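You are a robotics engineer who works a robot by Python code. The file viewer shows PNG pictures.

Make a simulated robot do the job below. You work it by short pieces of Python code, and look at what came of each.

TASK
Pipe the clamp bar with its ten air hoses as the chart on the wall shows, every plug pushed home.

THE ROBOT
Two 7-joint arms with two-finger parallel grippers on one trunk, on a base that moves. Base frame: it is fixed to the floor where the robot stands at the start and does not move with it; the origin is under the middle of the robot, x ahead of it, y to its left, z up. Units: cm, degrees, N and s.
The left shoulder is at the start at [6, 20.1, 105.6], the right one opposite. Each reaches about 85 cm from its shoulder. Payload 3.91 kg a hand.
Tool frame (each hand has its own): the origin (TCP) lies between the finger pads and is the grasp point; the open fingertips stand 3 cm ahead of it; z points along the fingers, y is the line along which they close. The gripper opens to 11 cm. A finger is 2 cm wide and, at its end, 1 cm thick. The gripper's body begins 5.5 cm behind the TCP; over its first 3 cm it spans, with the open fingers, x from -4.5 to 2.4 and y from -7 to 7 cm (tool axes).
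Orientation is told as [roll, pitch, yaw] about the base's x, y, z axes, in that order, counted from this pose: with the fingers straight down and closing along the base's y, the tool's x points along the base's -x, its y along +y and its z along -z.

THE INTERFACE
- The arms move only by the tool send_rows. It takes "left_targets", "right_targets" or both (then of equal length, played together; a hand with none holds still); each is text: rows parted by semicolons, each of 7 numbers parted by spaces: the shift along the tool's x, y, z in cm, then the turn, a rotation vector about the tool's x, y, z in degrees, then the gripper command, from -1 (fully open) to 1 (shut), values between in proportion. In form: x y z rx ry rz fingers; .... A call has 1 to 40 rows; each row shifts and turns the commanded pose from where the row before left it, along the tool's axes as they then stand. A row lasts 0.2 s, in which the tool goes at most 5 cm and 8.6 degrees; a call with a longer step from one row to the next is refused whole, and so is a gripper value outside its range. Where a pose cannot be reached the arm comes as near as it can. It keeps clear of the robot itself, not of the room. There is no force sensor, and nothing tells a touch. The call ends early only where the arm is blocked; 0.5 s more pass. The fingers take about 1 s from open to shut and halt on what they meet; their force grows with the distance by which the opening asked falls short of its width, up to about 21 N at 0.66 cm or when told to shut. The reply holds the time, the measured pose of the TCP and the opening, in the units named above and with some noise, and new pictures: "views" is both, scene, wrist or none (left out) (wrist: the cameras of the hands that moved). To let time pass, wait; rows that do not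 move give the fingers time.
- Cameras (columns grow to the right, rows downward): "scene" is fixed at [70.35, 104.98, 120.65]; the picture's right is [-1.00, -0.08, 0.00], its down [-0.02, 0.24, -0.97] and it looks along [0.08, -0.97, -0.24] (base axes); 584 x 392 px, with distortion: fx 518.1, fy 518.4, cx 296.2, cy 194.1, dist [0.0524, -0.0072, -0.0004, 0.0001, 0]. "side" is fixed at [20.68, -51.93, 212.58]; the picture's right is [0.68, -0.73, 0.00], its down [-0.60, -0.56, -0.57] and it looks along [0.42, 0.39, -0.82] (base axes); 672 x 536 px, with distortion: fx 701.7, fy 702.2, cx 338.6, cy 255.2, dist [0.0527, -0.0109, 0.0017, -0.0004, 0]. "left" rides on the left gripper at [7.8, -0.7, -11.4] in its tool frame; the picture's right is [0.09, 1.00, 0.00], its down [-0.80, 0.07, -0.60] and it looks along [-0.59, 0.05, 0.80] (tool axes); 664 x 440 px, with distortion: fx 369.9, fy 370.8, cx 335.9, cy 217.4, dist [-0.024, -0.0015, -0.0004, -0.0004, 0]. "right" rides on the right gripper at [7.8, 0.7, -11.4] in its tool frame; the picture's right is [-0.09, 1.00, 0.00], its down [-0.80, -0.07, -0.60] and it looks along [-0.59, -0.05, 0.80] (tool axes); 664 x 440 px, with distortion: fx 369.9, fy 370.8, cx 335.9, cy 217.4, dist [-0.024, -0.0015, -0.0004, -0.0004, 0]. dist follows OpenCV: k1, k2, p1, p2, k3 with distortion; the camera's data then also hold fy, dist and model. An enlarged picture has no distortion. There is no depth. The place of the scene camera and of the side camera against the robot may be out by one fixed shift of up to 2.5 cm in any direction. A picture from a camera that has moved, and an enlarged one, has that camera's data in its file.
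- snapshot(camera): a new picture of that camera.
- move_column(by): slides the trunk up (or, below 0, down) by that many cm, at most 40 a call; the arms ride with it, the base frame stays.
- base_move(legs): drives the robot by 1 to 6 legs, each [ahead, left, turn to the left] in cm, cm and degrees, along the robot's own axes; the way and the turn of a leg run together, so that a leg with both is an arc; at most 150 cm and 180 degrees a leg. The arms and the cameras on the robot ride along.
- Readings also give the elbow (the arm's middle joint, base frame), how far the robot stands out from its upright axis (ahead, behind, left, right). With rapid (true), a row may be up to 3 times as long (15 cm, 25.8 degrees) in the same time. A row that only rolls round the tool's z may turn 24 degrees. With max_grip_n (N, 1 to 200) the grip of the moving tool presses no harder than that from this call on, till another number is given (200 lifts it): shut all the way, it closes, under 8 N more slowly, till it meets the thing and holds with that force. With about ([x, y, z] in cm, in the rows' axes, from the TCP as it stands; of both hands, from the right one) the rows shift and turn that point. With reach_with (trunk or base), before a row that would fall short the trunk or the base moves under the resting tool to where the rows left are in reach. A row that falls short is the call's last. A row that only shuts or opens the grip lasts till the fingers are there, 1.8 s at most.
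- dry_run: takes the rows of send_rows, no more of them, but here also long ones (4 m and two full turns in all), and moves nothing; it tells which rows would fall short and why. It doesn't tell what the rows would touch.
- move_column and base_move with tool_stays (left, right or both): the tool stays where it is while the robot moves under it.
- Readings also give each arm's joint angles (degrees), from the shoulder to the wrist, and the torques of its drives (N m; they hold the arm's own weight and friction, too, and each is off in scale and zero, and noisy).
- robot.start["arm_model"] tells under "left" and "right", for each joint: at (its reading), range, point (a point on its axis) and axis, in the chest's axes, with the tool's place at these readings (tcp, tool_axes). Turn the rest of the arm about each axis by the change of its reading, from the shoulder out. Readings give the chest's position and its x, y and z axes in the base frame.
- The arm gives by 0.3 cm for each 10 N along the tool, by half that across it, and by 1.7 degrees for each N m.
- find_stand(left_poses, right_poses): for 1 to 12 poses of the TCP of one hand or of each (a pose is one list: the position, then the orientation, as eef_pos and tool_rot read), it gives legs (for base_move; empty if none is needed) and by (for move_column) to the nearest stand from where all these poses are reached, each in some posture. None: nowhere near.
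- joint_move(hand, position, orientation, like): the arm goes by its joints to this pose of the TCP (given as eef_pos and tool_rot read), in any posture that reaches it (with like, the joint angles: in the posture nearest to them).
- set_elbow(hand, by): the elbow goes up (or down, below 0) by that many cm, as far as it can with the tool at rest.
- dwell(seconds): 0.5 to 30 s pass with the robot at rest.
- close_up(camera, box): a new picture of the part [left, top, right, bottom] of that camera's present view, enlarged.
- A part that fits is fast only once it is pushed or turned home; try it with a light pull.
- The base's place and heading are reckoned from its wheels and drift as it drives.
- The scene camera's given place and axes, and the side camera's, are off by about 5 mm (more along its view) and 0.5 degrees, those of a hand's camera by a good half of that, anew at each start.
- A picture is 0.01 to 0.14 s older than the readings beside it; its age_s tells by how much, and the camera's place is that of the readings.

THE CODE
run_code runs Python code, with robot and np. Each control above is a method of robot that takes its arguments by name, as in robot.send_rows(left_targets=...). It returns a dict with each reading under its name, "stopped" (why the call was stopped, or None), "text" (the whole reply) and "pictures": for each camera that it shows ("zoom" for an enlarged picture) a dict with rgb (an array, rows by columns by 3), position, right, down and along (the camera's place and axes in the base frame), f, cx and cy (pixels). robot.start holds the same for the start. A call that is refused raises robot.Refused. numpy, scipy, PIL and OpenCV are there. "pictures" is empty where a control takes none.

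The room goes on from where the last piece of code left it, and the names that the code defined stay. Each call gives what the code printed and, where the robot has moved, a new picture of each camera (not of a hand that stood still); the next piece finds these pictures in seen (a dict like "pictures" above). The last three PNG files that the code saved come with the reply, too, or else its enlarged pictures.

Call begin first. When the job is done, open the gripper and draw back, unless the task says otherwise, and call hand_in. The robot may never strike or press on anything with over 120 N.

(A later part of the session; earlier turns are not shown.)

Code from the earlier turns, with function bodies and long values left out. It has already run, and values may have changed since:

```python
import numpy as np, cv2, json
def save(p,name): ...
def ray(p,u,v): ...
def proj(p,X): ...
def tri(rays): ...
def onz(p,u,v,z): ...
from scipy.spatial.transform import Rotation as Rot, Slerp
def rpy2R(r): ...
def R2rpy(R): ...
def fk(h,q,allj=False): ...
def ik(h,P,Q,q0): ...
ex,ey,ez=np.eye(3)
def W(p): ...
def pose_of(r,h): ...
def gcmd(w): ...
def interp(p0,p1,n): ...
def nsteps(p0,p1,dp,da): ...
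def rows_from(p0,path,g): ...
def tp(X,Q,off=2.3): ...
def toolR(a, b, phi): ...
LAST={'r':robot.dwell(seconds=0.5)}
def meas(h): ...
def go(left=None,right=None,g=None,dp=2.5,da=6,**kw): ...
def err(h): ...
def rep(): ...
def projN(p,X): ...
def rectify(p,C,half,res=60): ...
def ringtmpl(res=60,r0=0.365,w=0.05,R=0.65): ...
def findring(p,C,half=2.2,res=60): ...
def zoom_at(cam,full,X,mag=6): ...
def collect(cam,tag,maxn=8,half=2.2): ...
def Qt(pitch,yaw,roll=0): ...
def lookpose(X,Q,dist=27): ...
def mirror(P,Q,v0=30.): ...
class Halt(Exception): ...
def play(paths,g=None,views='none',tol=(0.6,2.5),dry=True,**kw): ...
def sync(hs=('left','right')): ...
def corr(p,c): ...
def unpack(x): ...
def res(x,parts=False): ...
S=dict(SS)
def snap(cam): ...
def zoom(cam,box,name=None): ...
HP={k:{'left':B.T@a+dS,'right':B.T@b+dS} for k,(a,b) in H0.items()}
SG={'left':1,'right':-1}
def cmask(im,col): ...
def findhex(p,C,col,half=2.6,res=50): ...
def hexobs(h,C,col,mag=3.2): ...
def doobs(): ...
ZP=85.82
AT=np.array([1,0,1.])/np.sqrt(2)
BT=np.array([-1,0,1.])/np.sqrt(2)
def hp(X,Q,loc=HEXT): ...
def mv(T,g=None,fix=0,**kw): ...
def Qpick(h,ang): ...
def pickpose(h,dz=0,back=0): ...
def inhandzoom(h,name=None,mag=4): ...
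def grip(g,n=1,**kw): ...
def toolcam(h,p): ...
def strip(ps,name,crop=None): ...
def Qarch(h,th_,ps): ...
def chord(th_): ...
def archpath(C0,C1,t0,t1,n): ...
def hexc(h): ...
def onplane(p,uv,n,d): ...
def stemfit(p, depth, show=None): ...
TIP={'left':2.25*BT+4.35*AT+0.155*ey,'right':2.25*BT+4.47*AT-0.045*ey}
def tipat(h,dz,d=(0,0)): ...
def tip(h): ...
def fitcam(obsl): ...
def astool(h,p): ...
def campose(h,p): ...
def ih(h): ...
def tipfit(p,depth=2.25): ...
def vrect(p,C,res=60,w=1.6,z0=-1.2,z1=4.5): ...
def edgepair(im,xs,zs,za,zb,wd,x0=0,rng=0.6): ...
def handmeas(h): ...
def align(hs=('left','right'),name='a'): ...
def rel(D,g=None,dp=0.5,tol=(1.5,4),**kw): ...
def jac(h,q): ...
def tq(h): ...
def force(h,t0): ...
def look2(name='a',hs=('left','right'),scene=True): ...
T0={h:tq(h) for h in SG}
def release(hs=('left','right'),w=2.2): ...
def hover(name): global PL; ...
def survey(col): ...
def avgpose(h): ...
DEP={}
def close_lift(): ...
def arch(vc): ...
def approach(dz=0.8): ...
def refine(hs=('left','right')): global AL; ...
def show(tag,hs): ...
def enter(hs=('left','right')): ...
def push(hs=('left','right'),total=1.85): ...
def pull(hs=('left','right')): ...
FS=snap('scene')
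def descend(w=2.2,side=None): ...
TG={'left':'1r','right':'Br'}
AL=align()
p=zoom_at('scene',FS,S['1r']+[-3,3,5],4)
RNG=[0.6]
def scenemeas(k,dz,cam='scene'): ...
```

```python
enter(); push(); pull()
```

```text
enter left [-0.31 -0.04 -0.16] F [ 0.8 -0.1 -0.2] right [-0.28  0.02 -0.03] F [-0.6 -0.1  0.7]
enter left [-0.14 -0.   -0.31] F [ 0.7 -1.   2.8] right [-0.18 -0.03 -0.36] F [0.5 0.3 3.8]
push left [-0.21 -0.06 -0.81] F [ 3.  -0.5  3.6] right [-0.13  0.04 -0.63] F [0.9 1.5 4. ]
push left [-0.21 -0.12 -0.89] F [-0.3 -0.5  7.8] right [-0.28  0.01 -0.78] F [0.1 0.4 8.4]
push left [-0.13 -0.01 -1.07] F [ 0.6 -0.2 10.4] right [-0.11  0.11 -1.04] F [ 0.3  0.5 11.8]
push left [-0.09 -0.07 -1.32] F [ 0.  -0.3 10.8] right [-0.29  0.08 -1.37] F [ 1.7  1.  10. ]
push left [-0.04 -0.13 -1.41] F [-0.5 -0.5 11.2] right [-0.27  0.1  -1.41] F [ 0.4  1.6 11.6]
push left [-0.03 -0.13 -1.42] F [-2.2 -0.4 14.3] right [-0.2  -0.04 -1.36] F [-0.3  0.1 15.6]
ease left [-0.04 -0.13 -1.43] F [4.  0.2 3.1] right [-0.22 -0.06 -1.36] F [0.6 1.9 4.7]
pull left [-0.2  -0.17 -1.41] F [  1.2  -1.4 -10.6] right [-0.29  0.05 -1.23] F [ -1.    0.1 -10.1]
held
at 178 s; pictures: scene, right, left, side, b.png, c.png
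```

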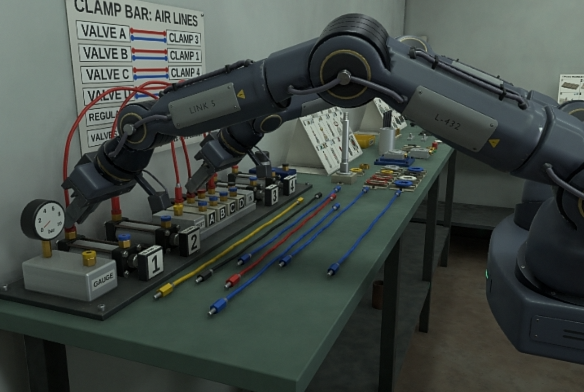

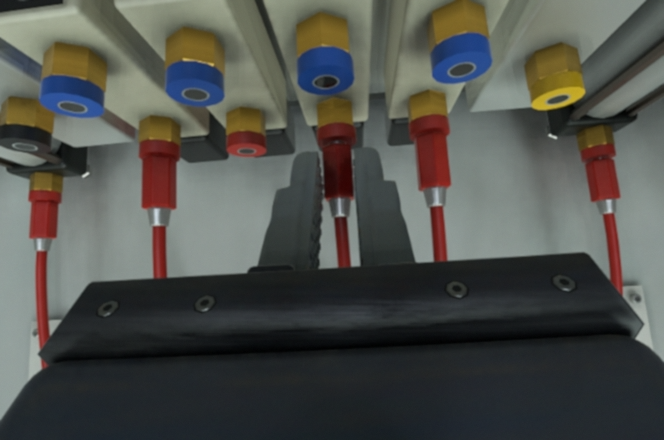

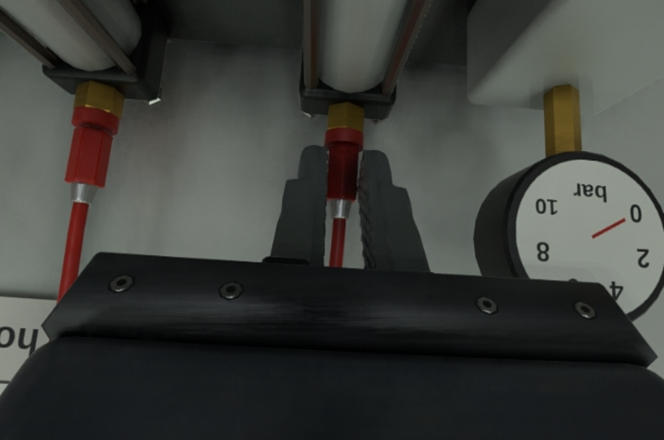

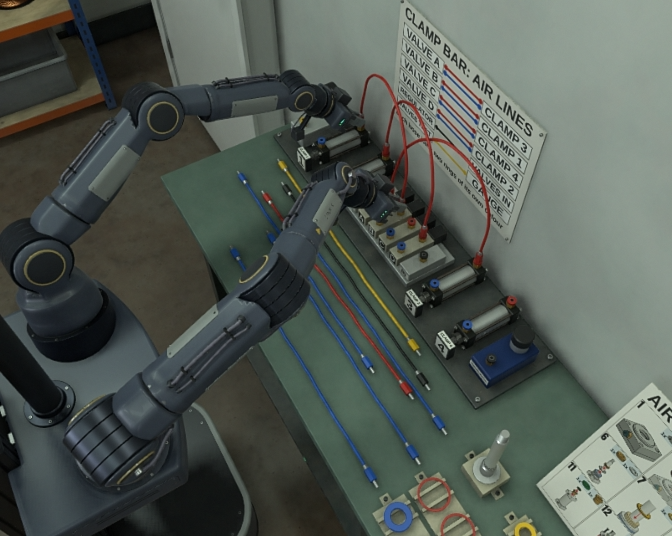

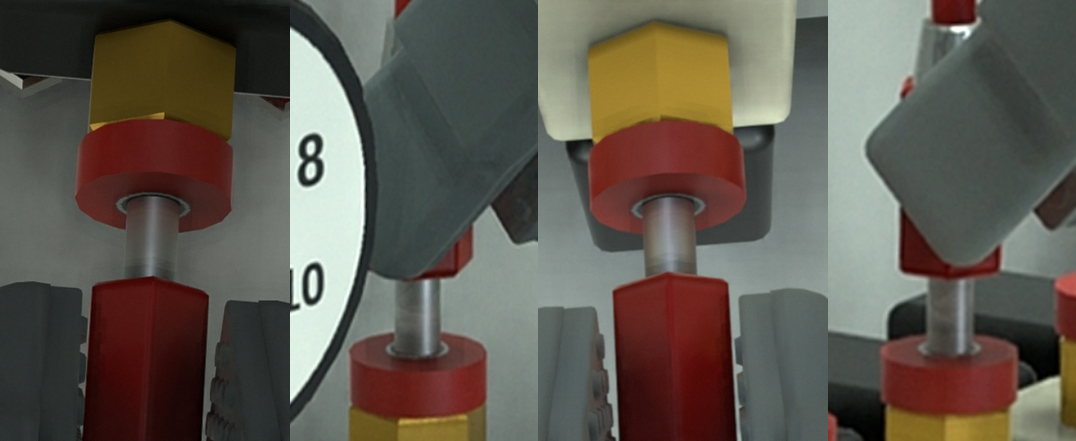

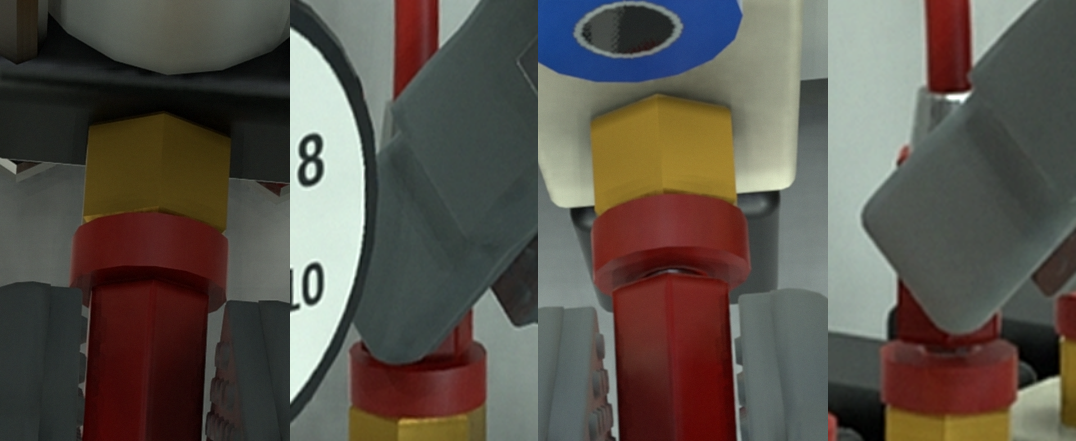

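```python
def reseat(hs=('left','right')):
    for i in range(6):
        act=[h for h in hs if force(h,T0[h])[2]<10]
        if not act: break
        rel({h:[0,0,-0.35 if i<2 else -0.2] for h in act},dp=0.12,tol=(2,5))
    show('reseat',hs)
    rel({h:[0,0,0.55] for h in hs},dp=0.15,tol=(2,5)); show('neutral',hs)
show('now',SG); look2('a')
reseat(); look2('b')
def seat(cam,k,f=None,w=1.5,gain=1.6,res=80):
    f=f or snap(cam); p=zoom_at(cam,f,S[k]+[0,0,1.0]); v=vrect(p,S[k],res,w,-1.2,3.8)[0]
    v=np.clip(v.astype(float)*gain,0,255).astype(np.uint8); cv2.putText(v,k+' '+cam,(3,14),0,0.5,(255,255,0),1); return v
strip([seat('left','2r'),seat('right','2r'),seat('right','Ar'),seat('right','Dr'),seat('right','3r')],'c')
```

```text
now left [-0.19 -0.17 -1.39] F [-1.8 -1.5 -5.6] right [-0.28  0.06 -1.19] F [-2.4 -0.9 -3.5]
reseat left [-0.16 -0.22 -1.38] F [-1.6 -0.4 10.7] right [-0.2   0.01 -1.42] F [-1.8 -0.6 11.3]
neutral left [-0.18 -0.22 -1.38] F [ 0.9 -0.3  2. ] right [-0.2   0.   -1.46] F [0.5 0.1 2.6]
at 181 s; pictures: scene, side, a.png, b.png, c.png
```

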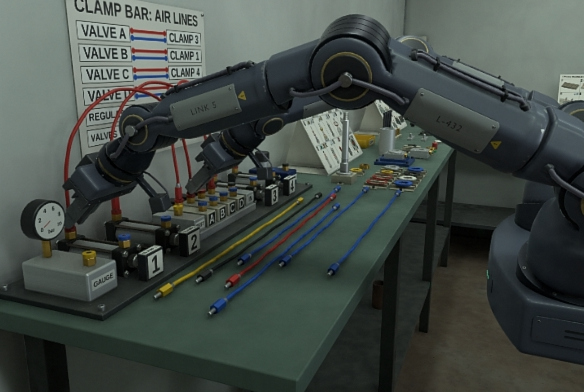

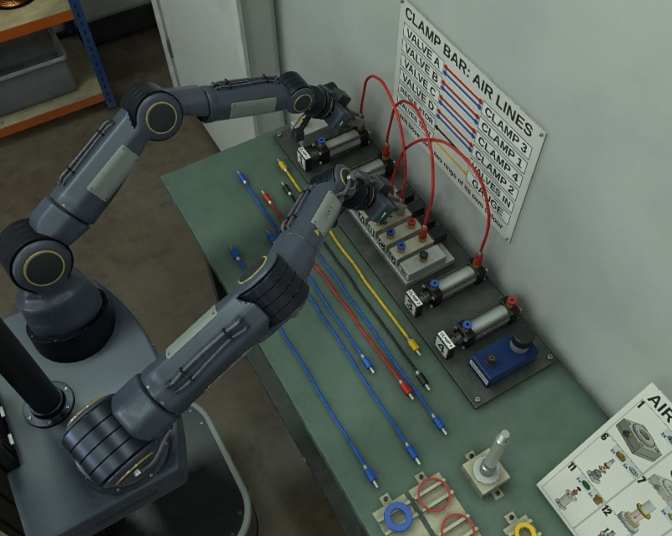

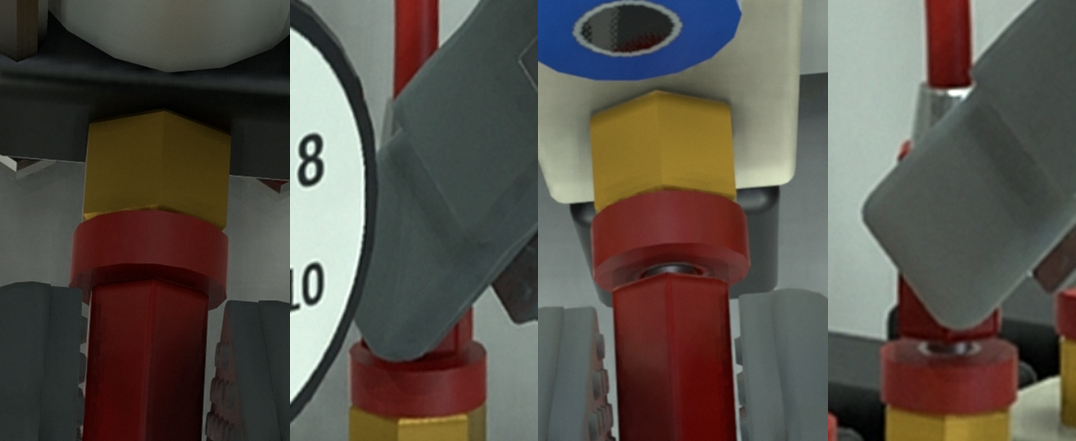

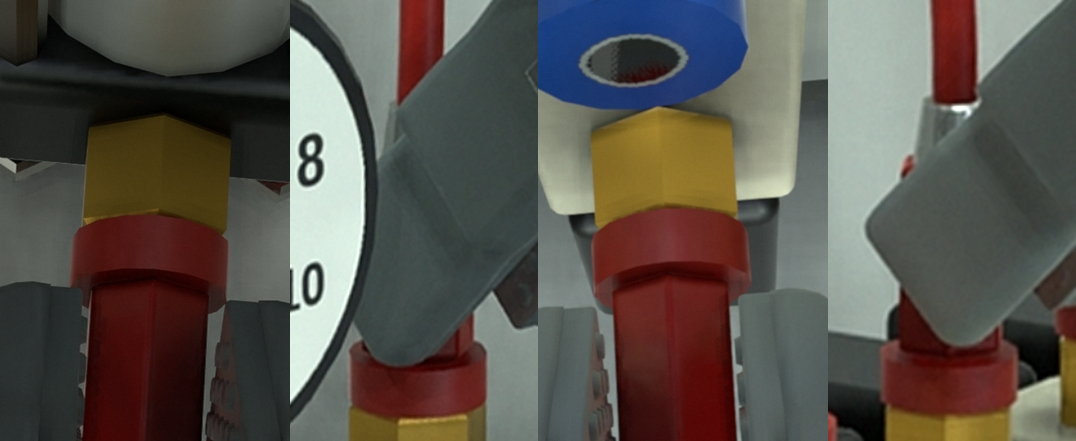

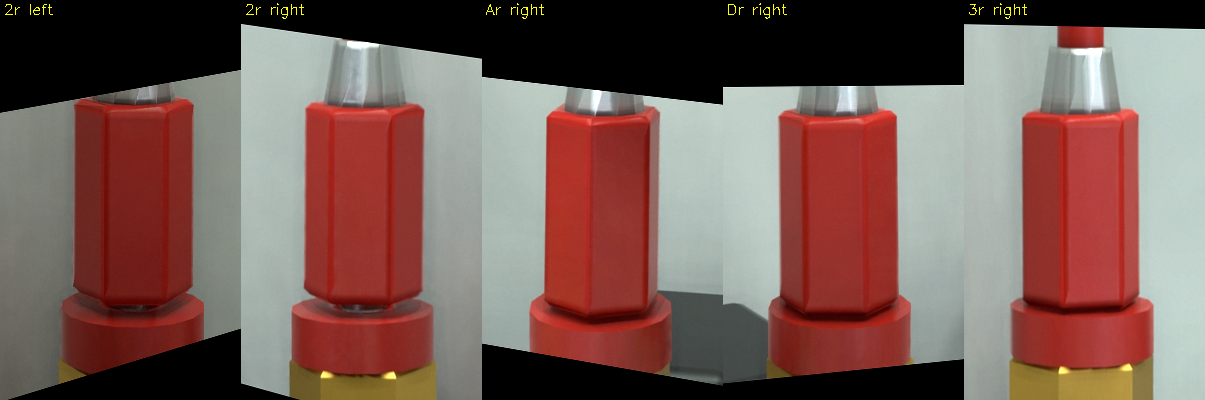

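```python
sync(); grip({h:gcmd(2.2) for h in SG},tol=(2,5)); LAST['r']=robot.dwell(seconds=0.5)
rel({h:[-3,0,2.5] for h in SG},dp=1.0)
rel({'left':[-10,0,3],'right':[-13,-10,4]},dp=2.0)
TG['left']='2r'; TIP['left']=2.25*BT+4.45*AT+0.04*ey
mv({'left':tipat('left',4,(-13,0))},g={'left':gcmd(2.6)},dp=2)
mv({'left':tipat('left',1.0,(-3.5,0))},dp=1.5)
mv({'left':tipat('left',-1.2,(-0.1,0))},dp=0.7)
print(tip('left')-S['2r']); look2('a',('left',))
```

```text
[-0.18  0.14 -0.94]
at 192 s; pictures: scene, right, left, side, a.png
```

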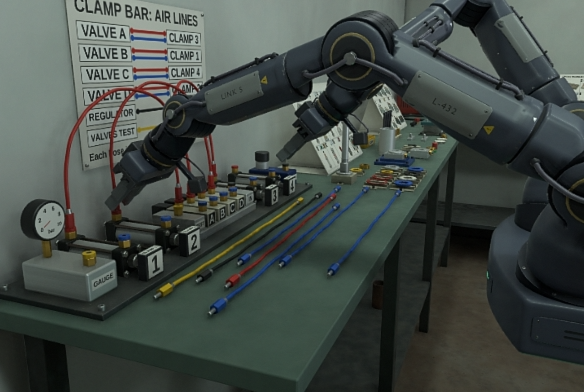

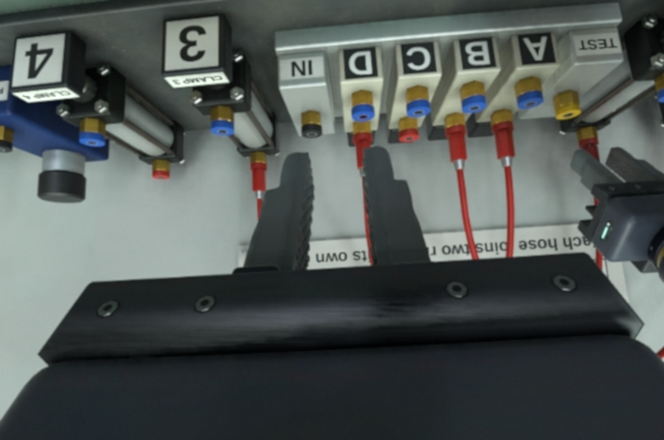

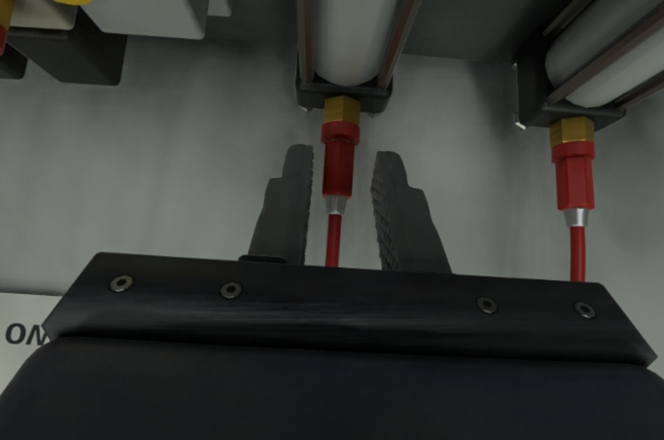

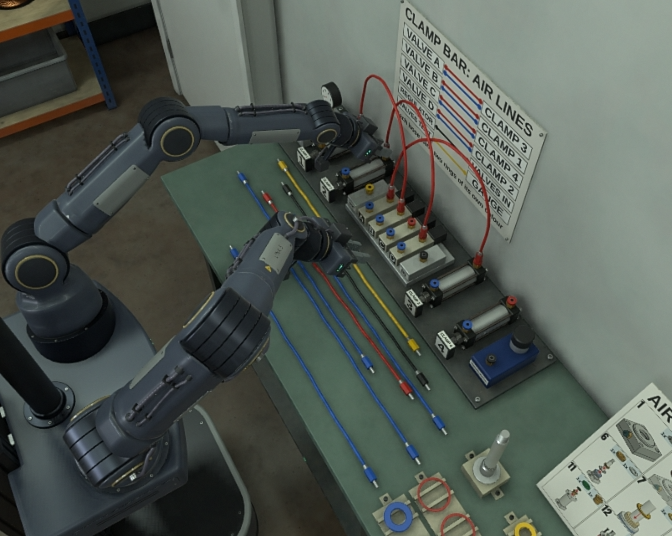

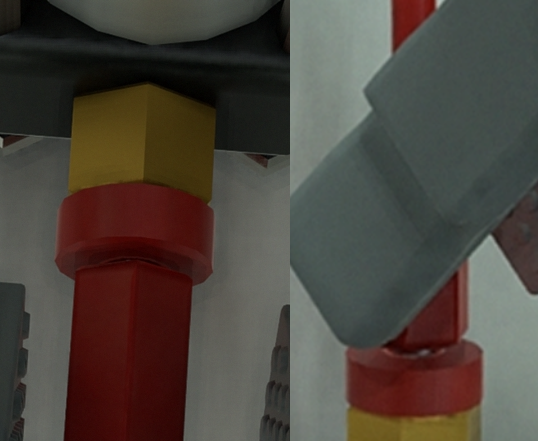

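```python
rel({'left':[0.05,-0.2,-0.2]},dp=0.15); T0['left']=tq('left')
sync(['left']); grip({'left':1},tol=(2,5)); LAST['r']=robot.dwell(seconds=0.5); show('gripped',['left']); print(LAST['r']['left_opening'])
for i in range(7):
    rel({'left':[0,0,-0.2]},dp=0.1,tol=(2,5)); show('press',['left'])
    if force('left',T0['left'])[2]>13: break
rel({'left':[0,0,0.55]},dp=0.15,tol=(2,5)); show('ease',['left'])
look2('a',('left',))
release(('left',))
fl,fr=snap('left'),snap('right')
strip([seat('left','1r',fl),seat('left','2r',fl),seat('right','Ar',fr),seat('right','Br',fr),seat('scene','2r',FS)],'c')
```

```text
gripped left [ 0.06 -0.07 -1.33] F [ 3.4 -0.7 -0.2]
1.36
press left [ 0.05 -0.08 -1.33] F [ 0.2 -1.   4.7]
press left [ 0.05 -0.07 -1.33] F [ 2.5 -1.5  4.9]
press left [ 0.06 -0.05 -1.36] F [-2.3 -0.6 10.2]
press left [-0.01 -0.03 -1.36] F [-0.7 -0.1  9.7]
press left [-0.01 -0.03 -1.36] F [-4.5 -0.4 13.7]
ease left [-0.01 -0.01 -1.36] F [ 2.8 -0.3  4.7]
at 204 s; pictures: scene, left, side, a.png, c.png
```

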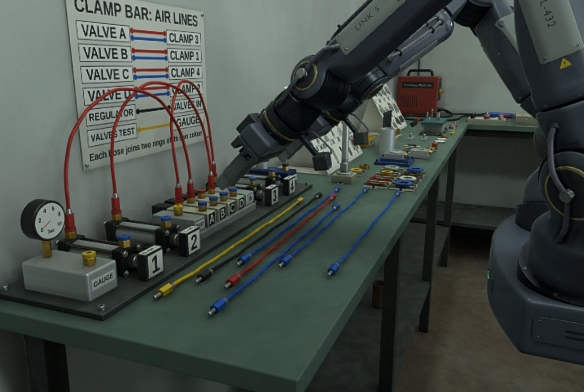

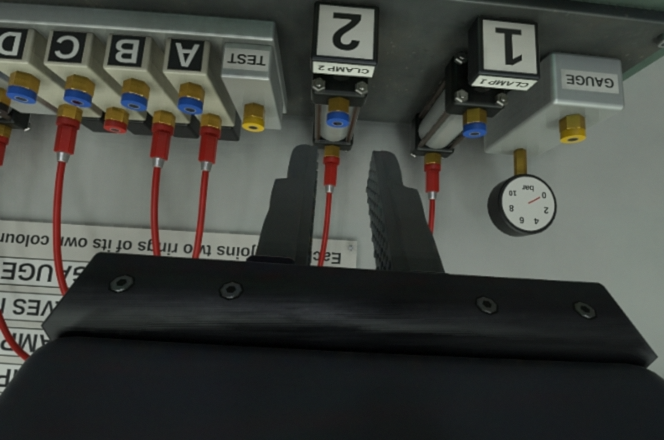

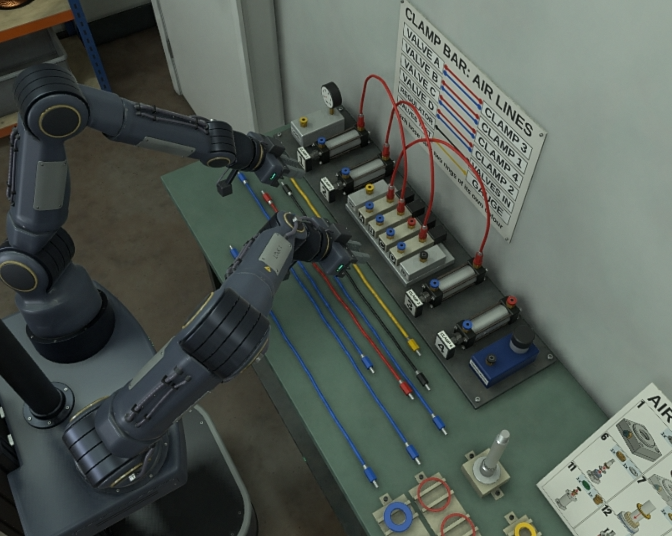

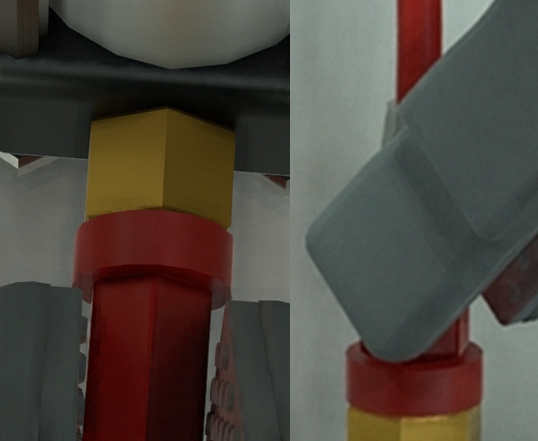

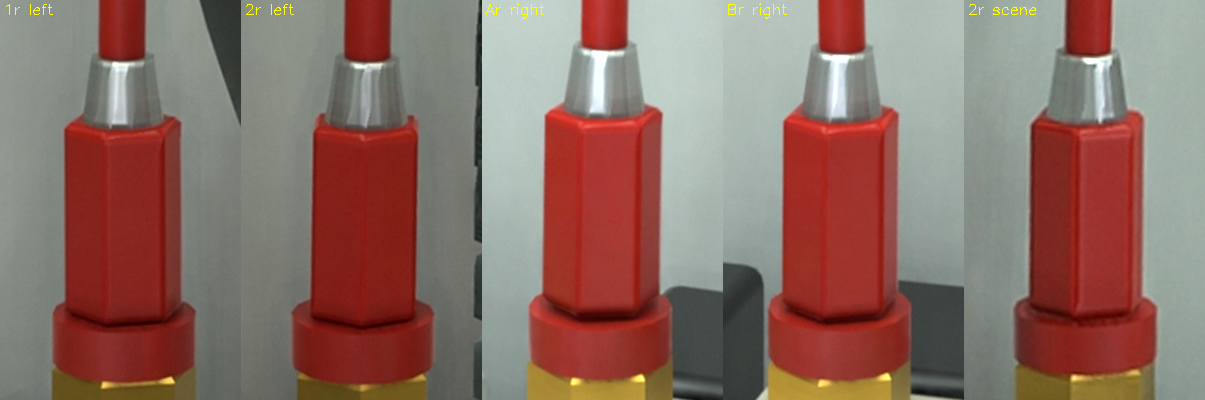

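```python
hover('r1'); survey('r'); rep()
p=snap('right'); 
p,X,ang,sz=hexobs('right',np.r_[HP['b1']['right'][:2],ZP],'b'); print(X,ang,sz); B1=(X,ang)
p=zoom('right',[200,0,480,260]); im,g=rectify(p,np.array([76.5,-4,85.5]),7,40); save(im,'b.png')
```

```text
left [74.72 54.65 85.82] 1.0 [1.33 2.44] shift [ 0.05 -0.13  0.  ]
right [75.74 -1.06 85.82] 1.2 [1.32 2.43] shift [0.03 0.08 0.  ]
left pos [74.75 52.86 91.97] err [ 0.05 -0.   -0.08] [-0.    0.28  0.11] open 3.47 q [-23.  57. -19.  79. -50.  72. -50.] elb [ 52.  45. 127.]
right pos [75.51  0.63 92.18] err [-0.17 -0.14  0.13] [-0.2  -0.    0.13] open 3.48 q [  3.  55.  18.  80. -79.  87. -45.] elb [ 53.   1. 123.]
chest [ 19.83  28.76 105.71] clock 211.1
[77.18 -9.96 85.82] 0.39705193934685895 [1.33 2.45]
at 211 s; pictures: scene, right, left, side, a.png, b.png
```

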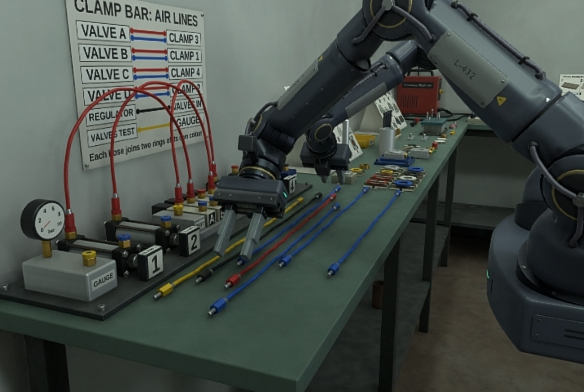

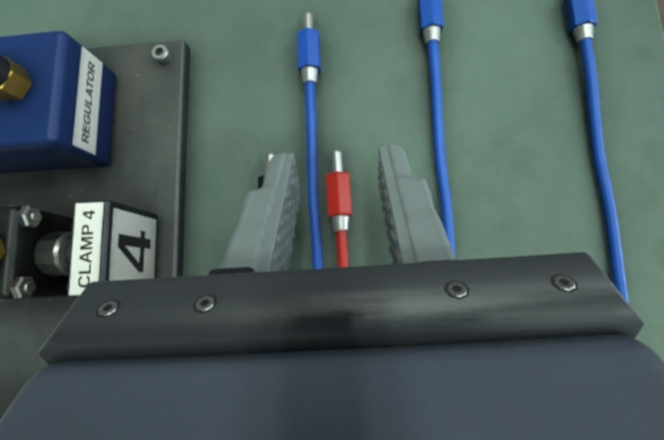

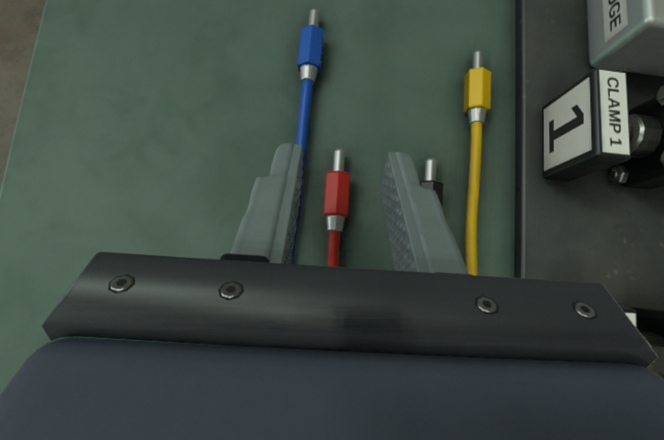

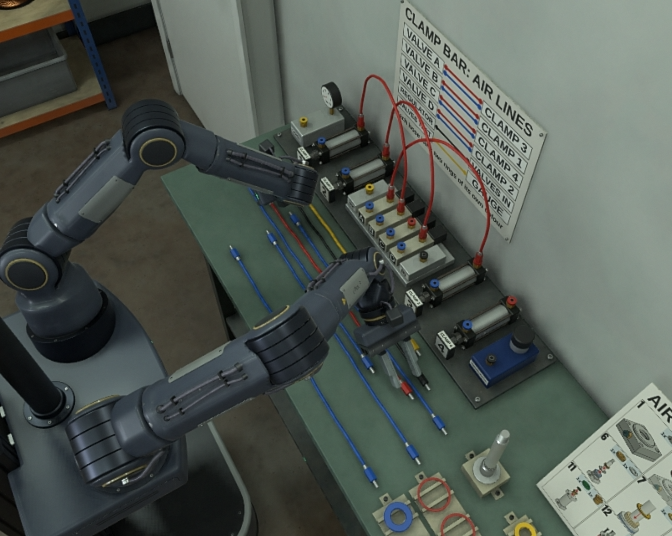

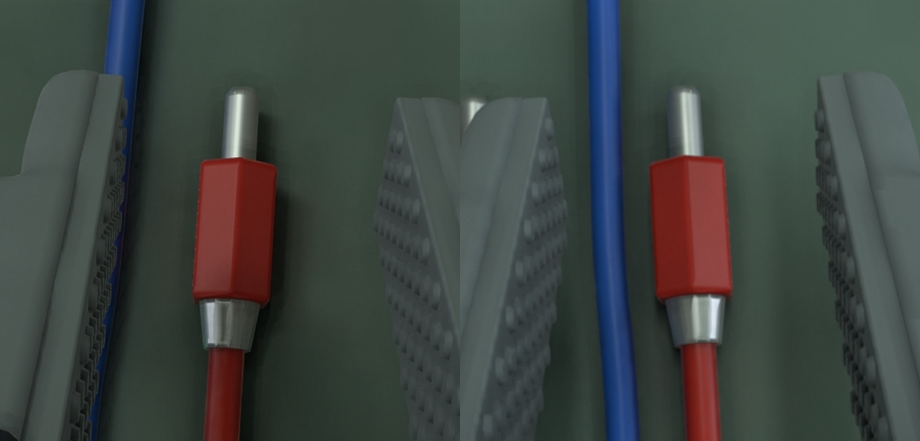

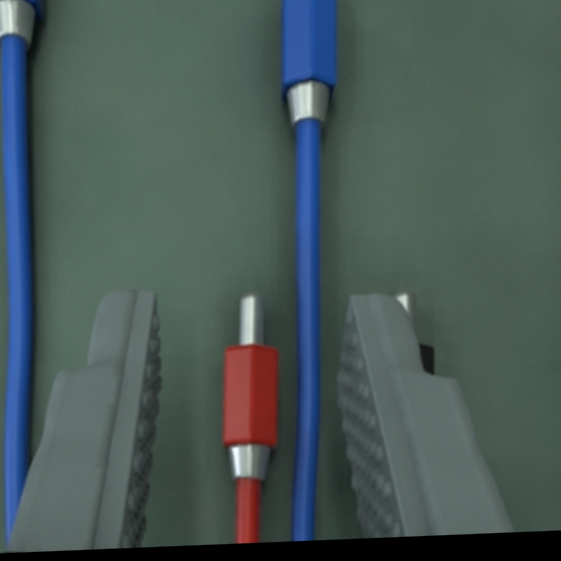

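```python
fl,fr=snap('left'),snap('right')
zs=zoom('side',[420,315,480,375],'a'); zr=zoom('right',[50,180,190,310],'b')
print({k:v for k,v in zs.items() if k in('f','cx','cy')})
```

```text
{'f': 6310.0, 'cx': -663.5, 'cy': -535.5}
at 211 s; pictures: a.png, b.png
```

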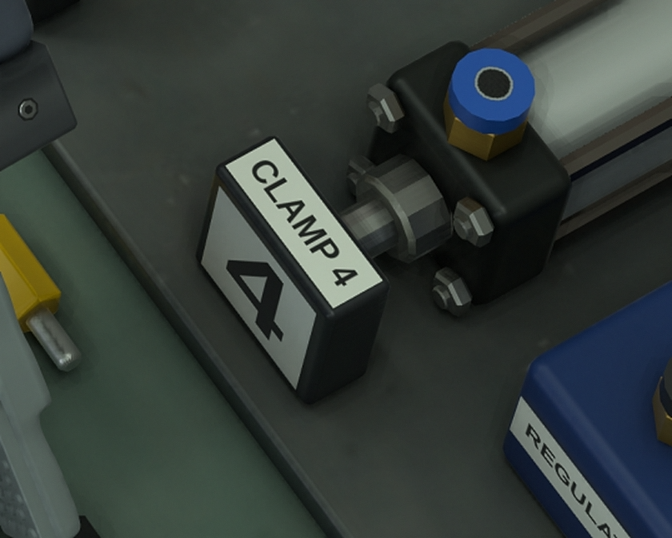

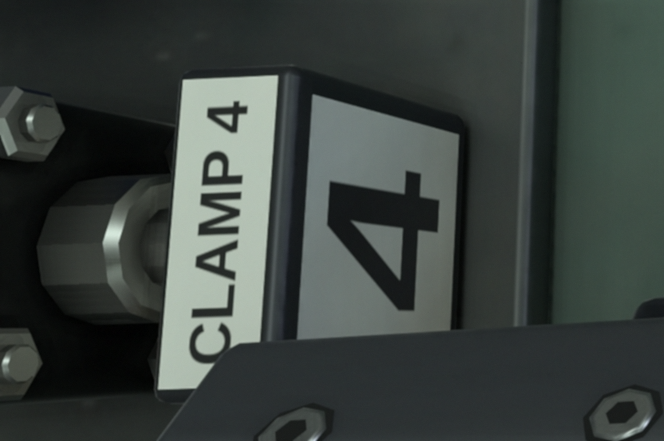

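```python
print(tri([ray(zs,333,309),ray(zr,278,76)]),tri([ray(zs,383,280),ray(zr,183,79)]))
def steep(h,X,ang,phi=80,dz=0):
    Rz_=Rot.from_euler('z',ang,degrees=True).as_matrix(); Q=Rz_@toolR(SG[h]*ey,-ez,phi)
    low=3*np.sin(np.radians(phi))+np.cos(np.radians(phi))
    P=np.array(X,float)-2.5*np.cos(np.radians(phi))*(Rz_@(SG[h]*ey)); P[2]=85.3+low+dz
    return P,Q
X,ang=B1
mv({'right':steep('right',X,ang,80,4)},g={'right':gcmd(2.6)},dp=2)
mv({'right':steep('right',X,ang,80,1.2)},dp=1)
P,Q,_=avgpose('right'); rel({'right':steep('right',X,ang,80,0)[0]-P},dp=0.4)
sync(['right']); grip({'right':1}); print(LAST['r']['right_opening'])
rel({'right':[0.3,0,0.2]}); rel({'right':[1.1,0,0]}); rel({'right':[0,0,-0.2]})
grip({'right':gcmd(2.6)}); LAST['r']=robot.dwell(seconds=0.5)
rel({'right':[0,0,4]},dp=1.5)
mv({'right':pickpose('right',4,0)},g={'right':gcmd(3.5)},dp=2)
survey('r')
p=zoom('right',[200,0,480,260]); im,g=rectify(p,np.array([76.5,-4,85.5]),7,40); save(im,'b.png')
```

```text
(array([86.08, -0.23, 90.21]), [0.01, 0.01]) (array([87.38, -0.24, 90.26]), [0.0, 0.0])
1.37
left [74.71 54.64 85.82] 0.8 [1.34 2.46] shift [-0.   -0.01  0.  ]
right [75.77 -1.17 85.82] 1.0 [1.32 2.45] shift [ 0.03 -0.11  0.  ]
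at 222 s; pictures: scene, side, a.png, b.png
```

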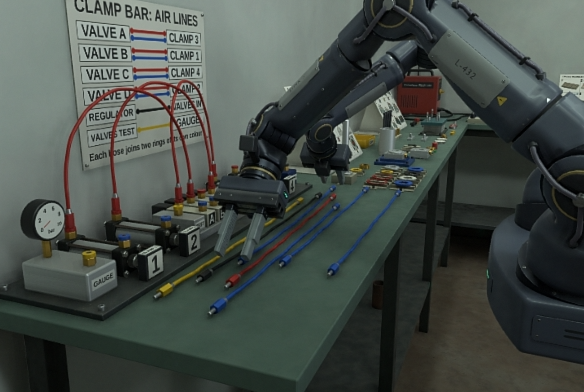

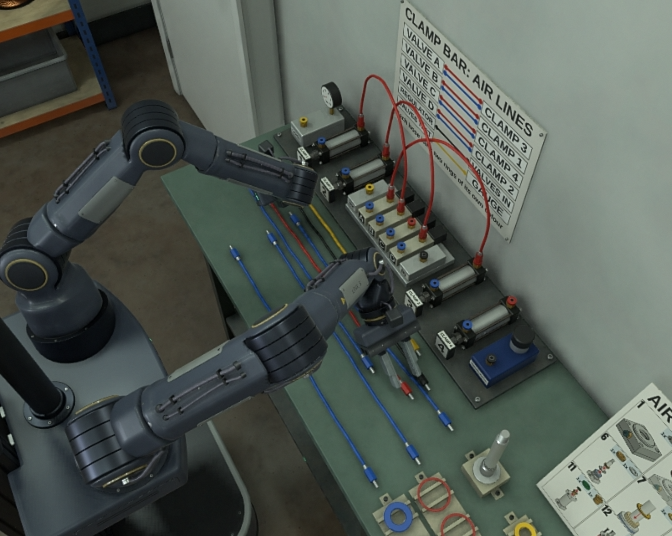

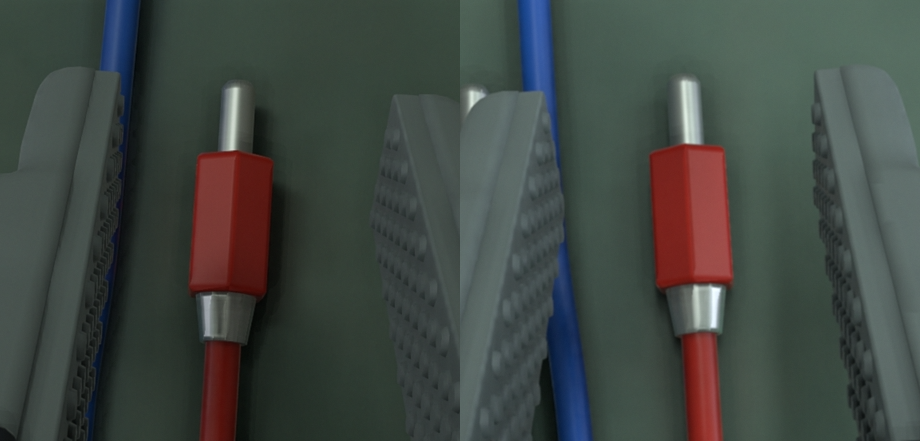

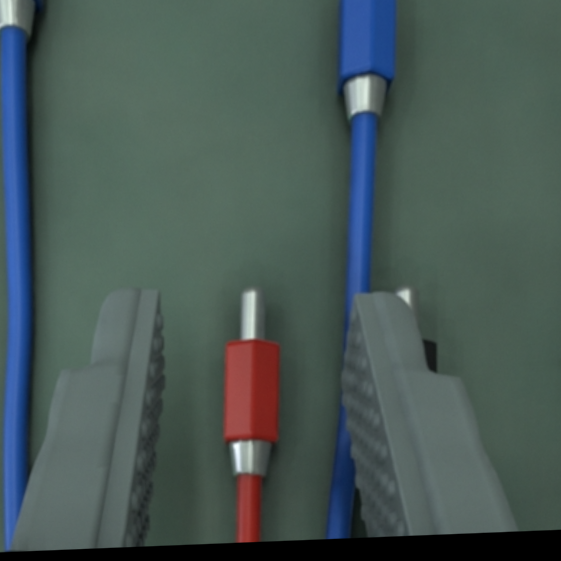

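```python
descend({'left':2.0,'right':2.0},{'left':0.05,'right':-0.05}); close_lift()
TG={'left':'Cr','right':'4r'}; RNG[0]=0.6
arch(17); approach(1.0); rep(); AL=align(name='c')
```

```text
left by pose [ 0.11  0.09 -1.33] by picture [ 0.05  0.09 -1.33] w 0.59
right by pose [-0.01 -0.18 -1.42] by picture [-0.04 -0.19 -1.42] w 0.53
left off [-0.04  0.02  0.14] depth 2.31
right off [-0.1  -0.03  0.04] depth 2.26
left open 1.38 tip a 4.47 y 0.03 w 0.59
right open 1.36 tip a 4.31 y 0.09 w 0.51
left lifted: tip a 4.47 y 0.03 w 0.60
right lifted: tip a 4.31 y 0.07 w 0.54
left pos [93.99 27.9  97.7 ] err [-0.02 -0.16 -0.03] [-0.14  0.1   0.16] open 1.38 q [-31.  66. -22.  55. -30.  29.  44.] elb [ 52.  38. 124.]
right pos [99.94  1.56 97.5 ] err [-0.   -0.01 -0.07] [0.21 0.1  0.01] open 1.36 q [ 13.  63.  27.  43. -56.  36.  16.] elb [ 55.  -3. 118.]
chest [ 19.95  28.74 105.52] clock 242.5
left Cr ring 0.84 | by cam pose [ 0.11 -0.03  0.89] | by ring [ 0.13 -0.04] | by TCP [-0.03 -0.16  0.97] | scene e 0.36 (11.4, 9.2, -0.01) -> du,dv [-0.37 -0.07] dz 1.13
right 4r ring 0.81 | by cam pose [0.07 0.24 1.1 ] | by ring [0.12 0.13] | by TCP [-0.01  0.    0.93] | scene e -0.21 (34.0, 30.5, -0.0) -> du,dv [0.18 0.13] dz 1.07
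at 242 s; pictures: scene, right, left, side, a.png, b.png, c.png
```

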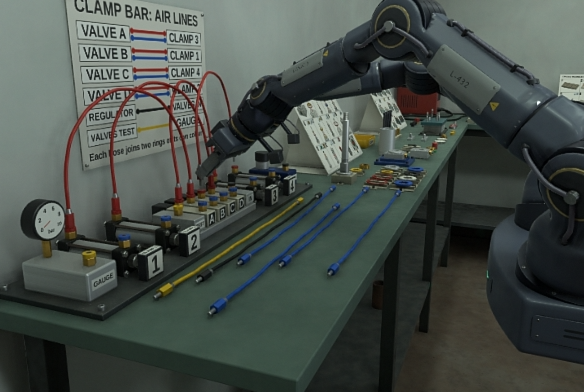

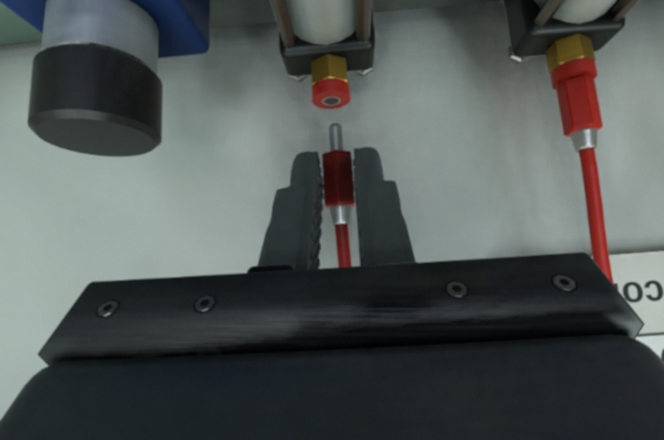

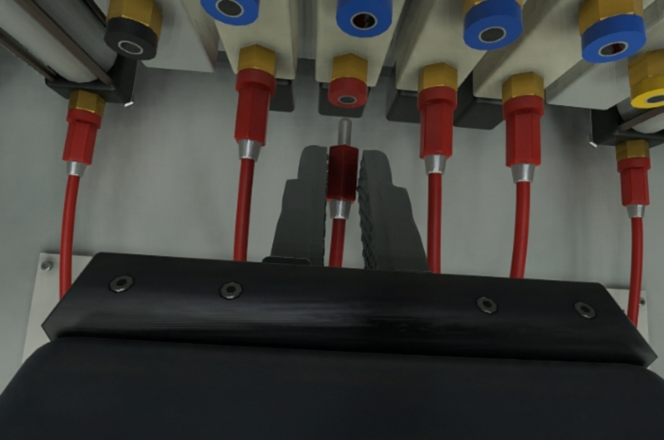

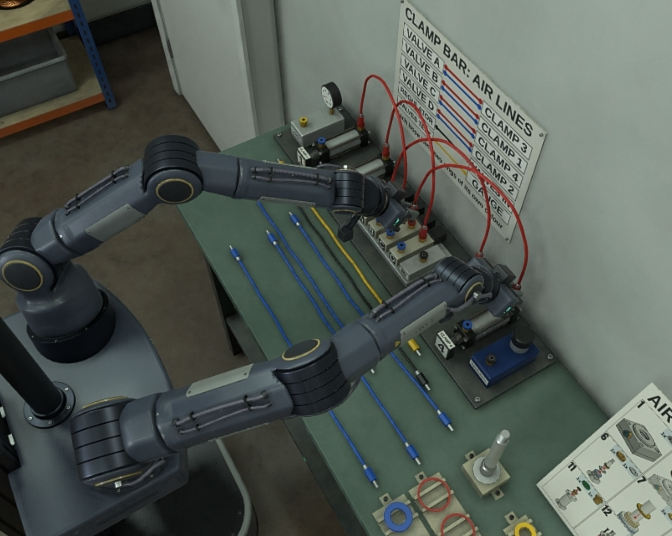

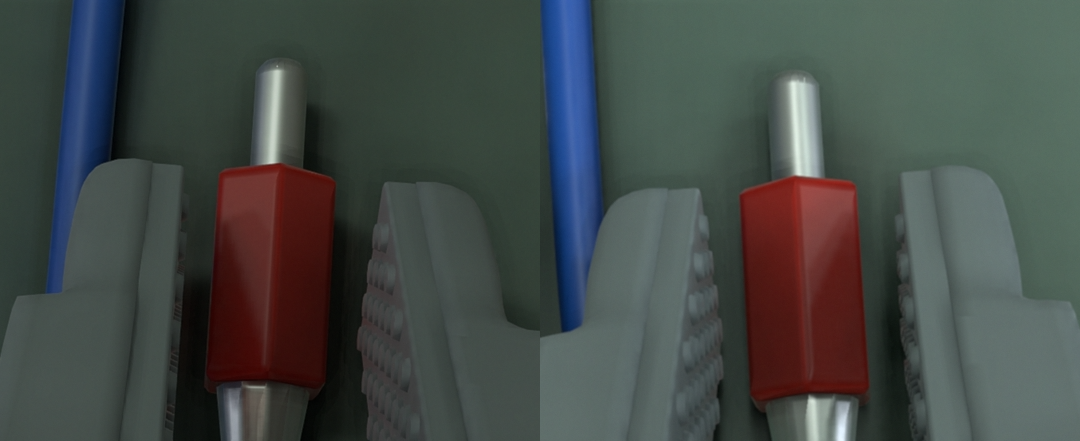

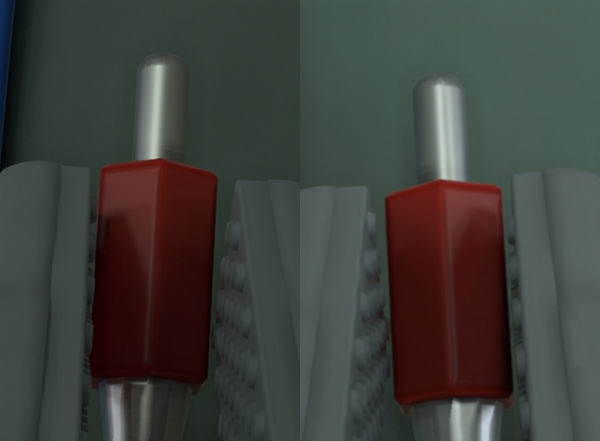

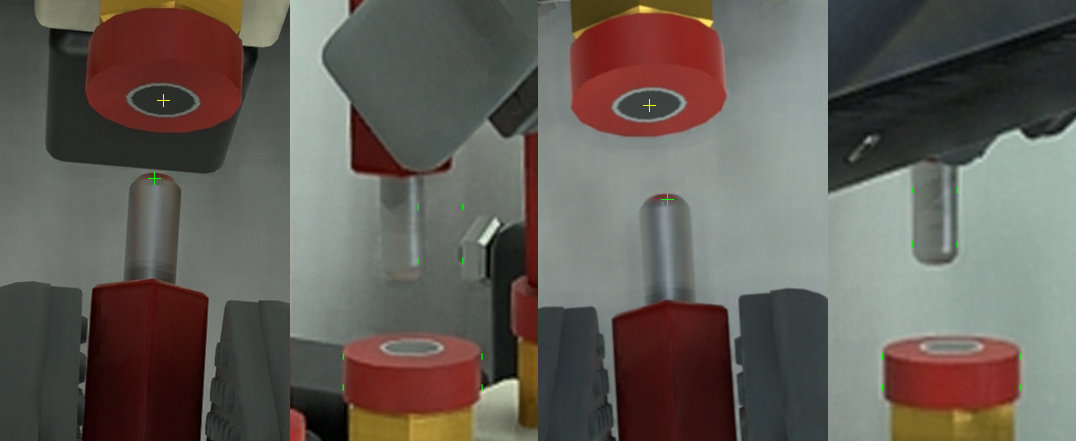

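```python
AL['left']['d']=np.array([0.19,-0.04]); AL['left']['dz']=0.87
rel({h:[-AL[h]['d'][0],-AL[h]['d'][1],0.35-AL[h]['dz']] for h in SG},dp=0.25)
RNG[0]=0.18; AL=align()
```

```text
left Cr ring 0.83 | by cam pose [-0.2   0.02  0.32] | by ring [ 0.12 -0.03] | by TCP [-0.19 -0.13  0.42] | scene e 0.01 (10.8, 6.4, -0.01) -> du,dv [ 0.02 -0.04] dz 0.36
right 4r ring 0.76 | by cam pose [-0.07  0.24  0.42] | by ring [-0.16  0.13] | by TCP [-0.02  0.08  0.24] | scene e -0.10 (35.4, 28.1, -0.0) -> du,dv [0.05 0.12] dz 0.33
at 244 s; pictures: scene, right, left, side, a.png
```

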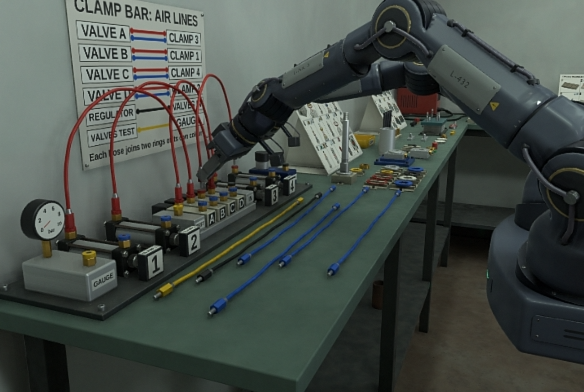

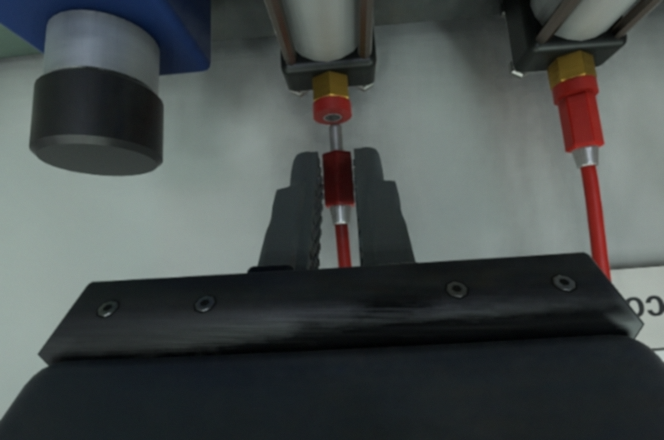

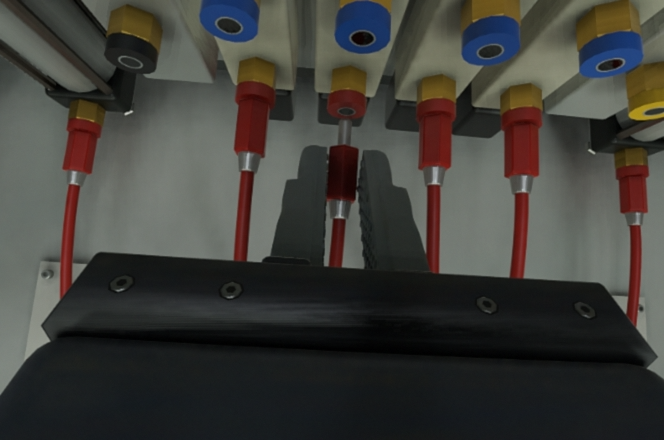

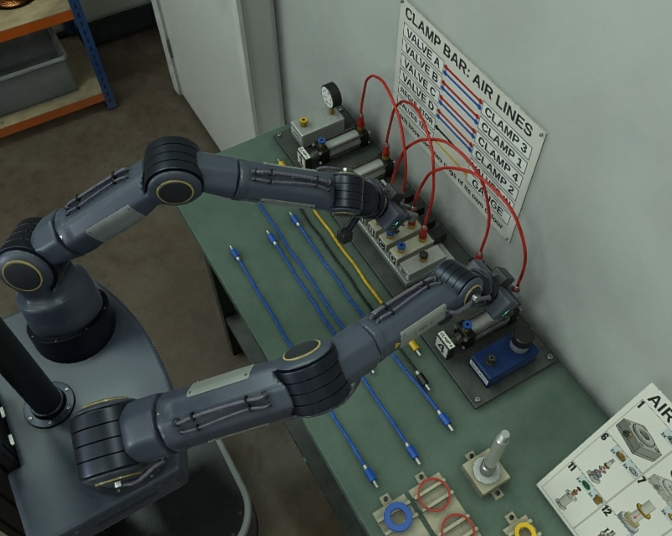

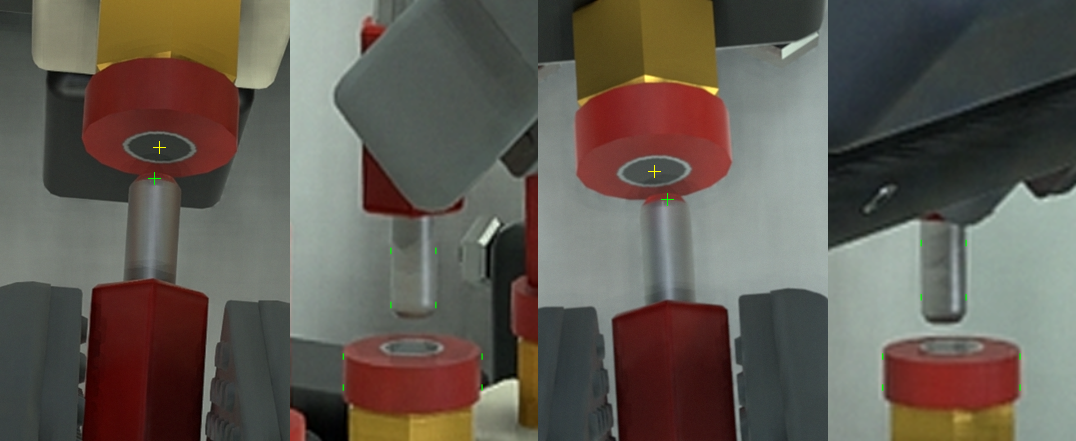

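```python
def pull(hs=('left','right')):
    rel({h:[0,0,0.8] for h in hs},dp=0.2,tol=(2,5)); show('ease',hs)
    for i in range(7):
        act=[h for h in hs if force(h,T0[h])[2]>-3.0 and tip(h)[2]-S[TG[h]][2]<-1.0]
        if not act: break
        rel({h:[0,0,0.12] for h in act},dp=0.06,tol=(2,5))
    show('pull',hs); look2('c',hs)
def finish(hs=('left','right')):
    enter(hs); push(hs); pull(hs); reseat(hs); look2('a',hs)
finish()
```

```text
enter left [-0.18  0.06 -0.26] F [ 0.2 -1.2  1.1] right [-0.24 -0.05 -0.23] F [1.3 0.6 0.2]
enter left [-0.17 -0.01 -0.41] F [-1.2 -2.3  3.8] right [-0.11 -0.03 -0.32] F [2.  2.9 2.6]
push left [-0.19 -0.11 -0.71] F [ 0.1 -0.6  3.6] right [-0.19 -0.11 -0.8 ] F [1.4 2.9 3.7]
push left [-0.2  -0.15 -0.84] F [-0.9  0.   7.9] right [-0.08 -0.04 -0.92] F [0.2 2.9 7.3]
push left [-0.17 -0.03 -0.83] F [-2.3  0.3 11.3] right [-0.17  0.06 -0.96] F [ 0.8  1.7 10.3]
push left [-0.2   0.06 -1.03] F [-2.7  0.3 14.6] right [-0.09 -0.05 -0.94] F [-2.5  2.  13.3]
push left [-0.15 -0.06 -1.55] F [-1.1 -0.9 12.7] right [-0.06  0.02 -1.4 ] F [-1.2  1.2 11.6]
push left [-0.13 -0.06 -1.55] F [-2.4  0.5 16.3] right [-0.05  0.03 -1.4 ] F [ 0.4  0.7 12.7]
ease left [-0.15 -0.07 -1.55] F [ 1.8 -2.2  3.2] right [-0.05  0.02 -1.39] F [1.8 1.5 2.1]
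pull left [-0.21 -0.12 -1.41] F [ 1.4 -1.  -5.4] right [-0.16 -0.   -1.42] F [ 1.7  1.3 -4.7]
reseat left [-0.06  0.06 -1.39] F [-6.2  1.5 15.1] right [-0.11  0.05 -1.42] F [-1.3  0.7 11.2]
neutral left [-0.07  0.06 -1.37] F [-0.4  0.4  4.2] right [-0.11  0.03 -1.42] F [2.  1.  1.9]
at 259 s; pictures: scene, right, left, side, b.png, c.png, a.png
```

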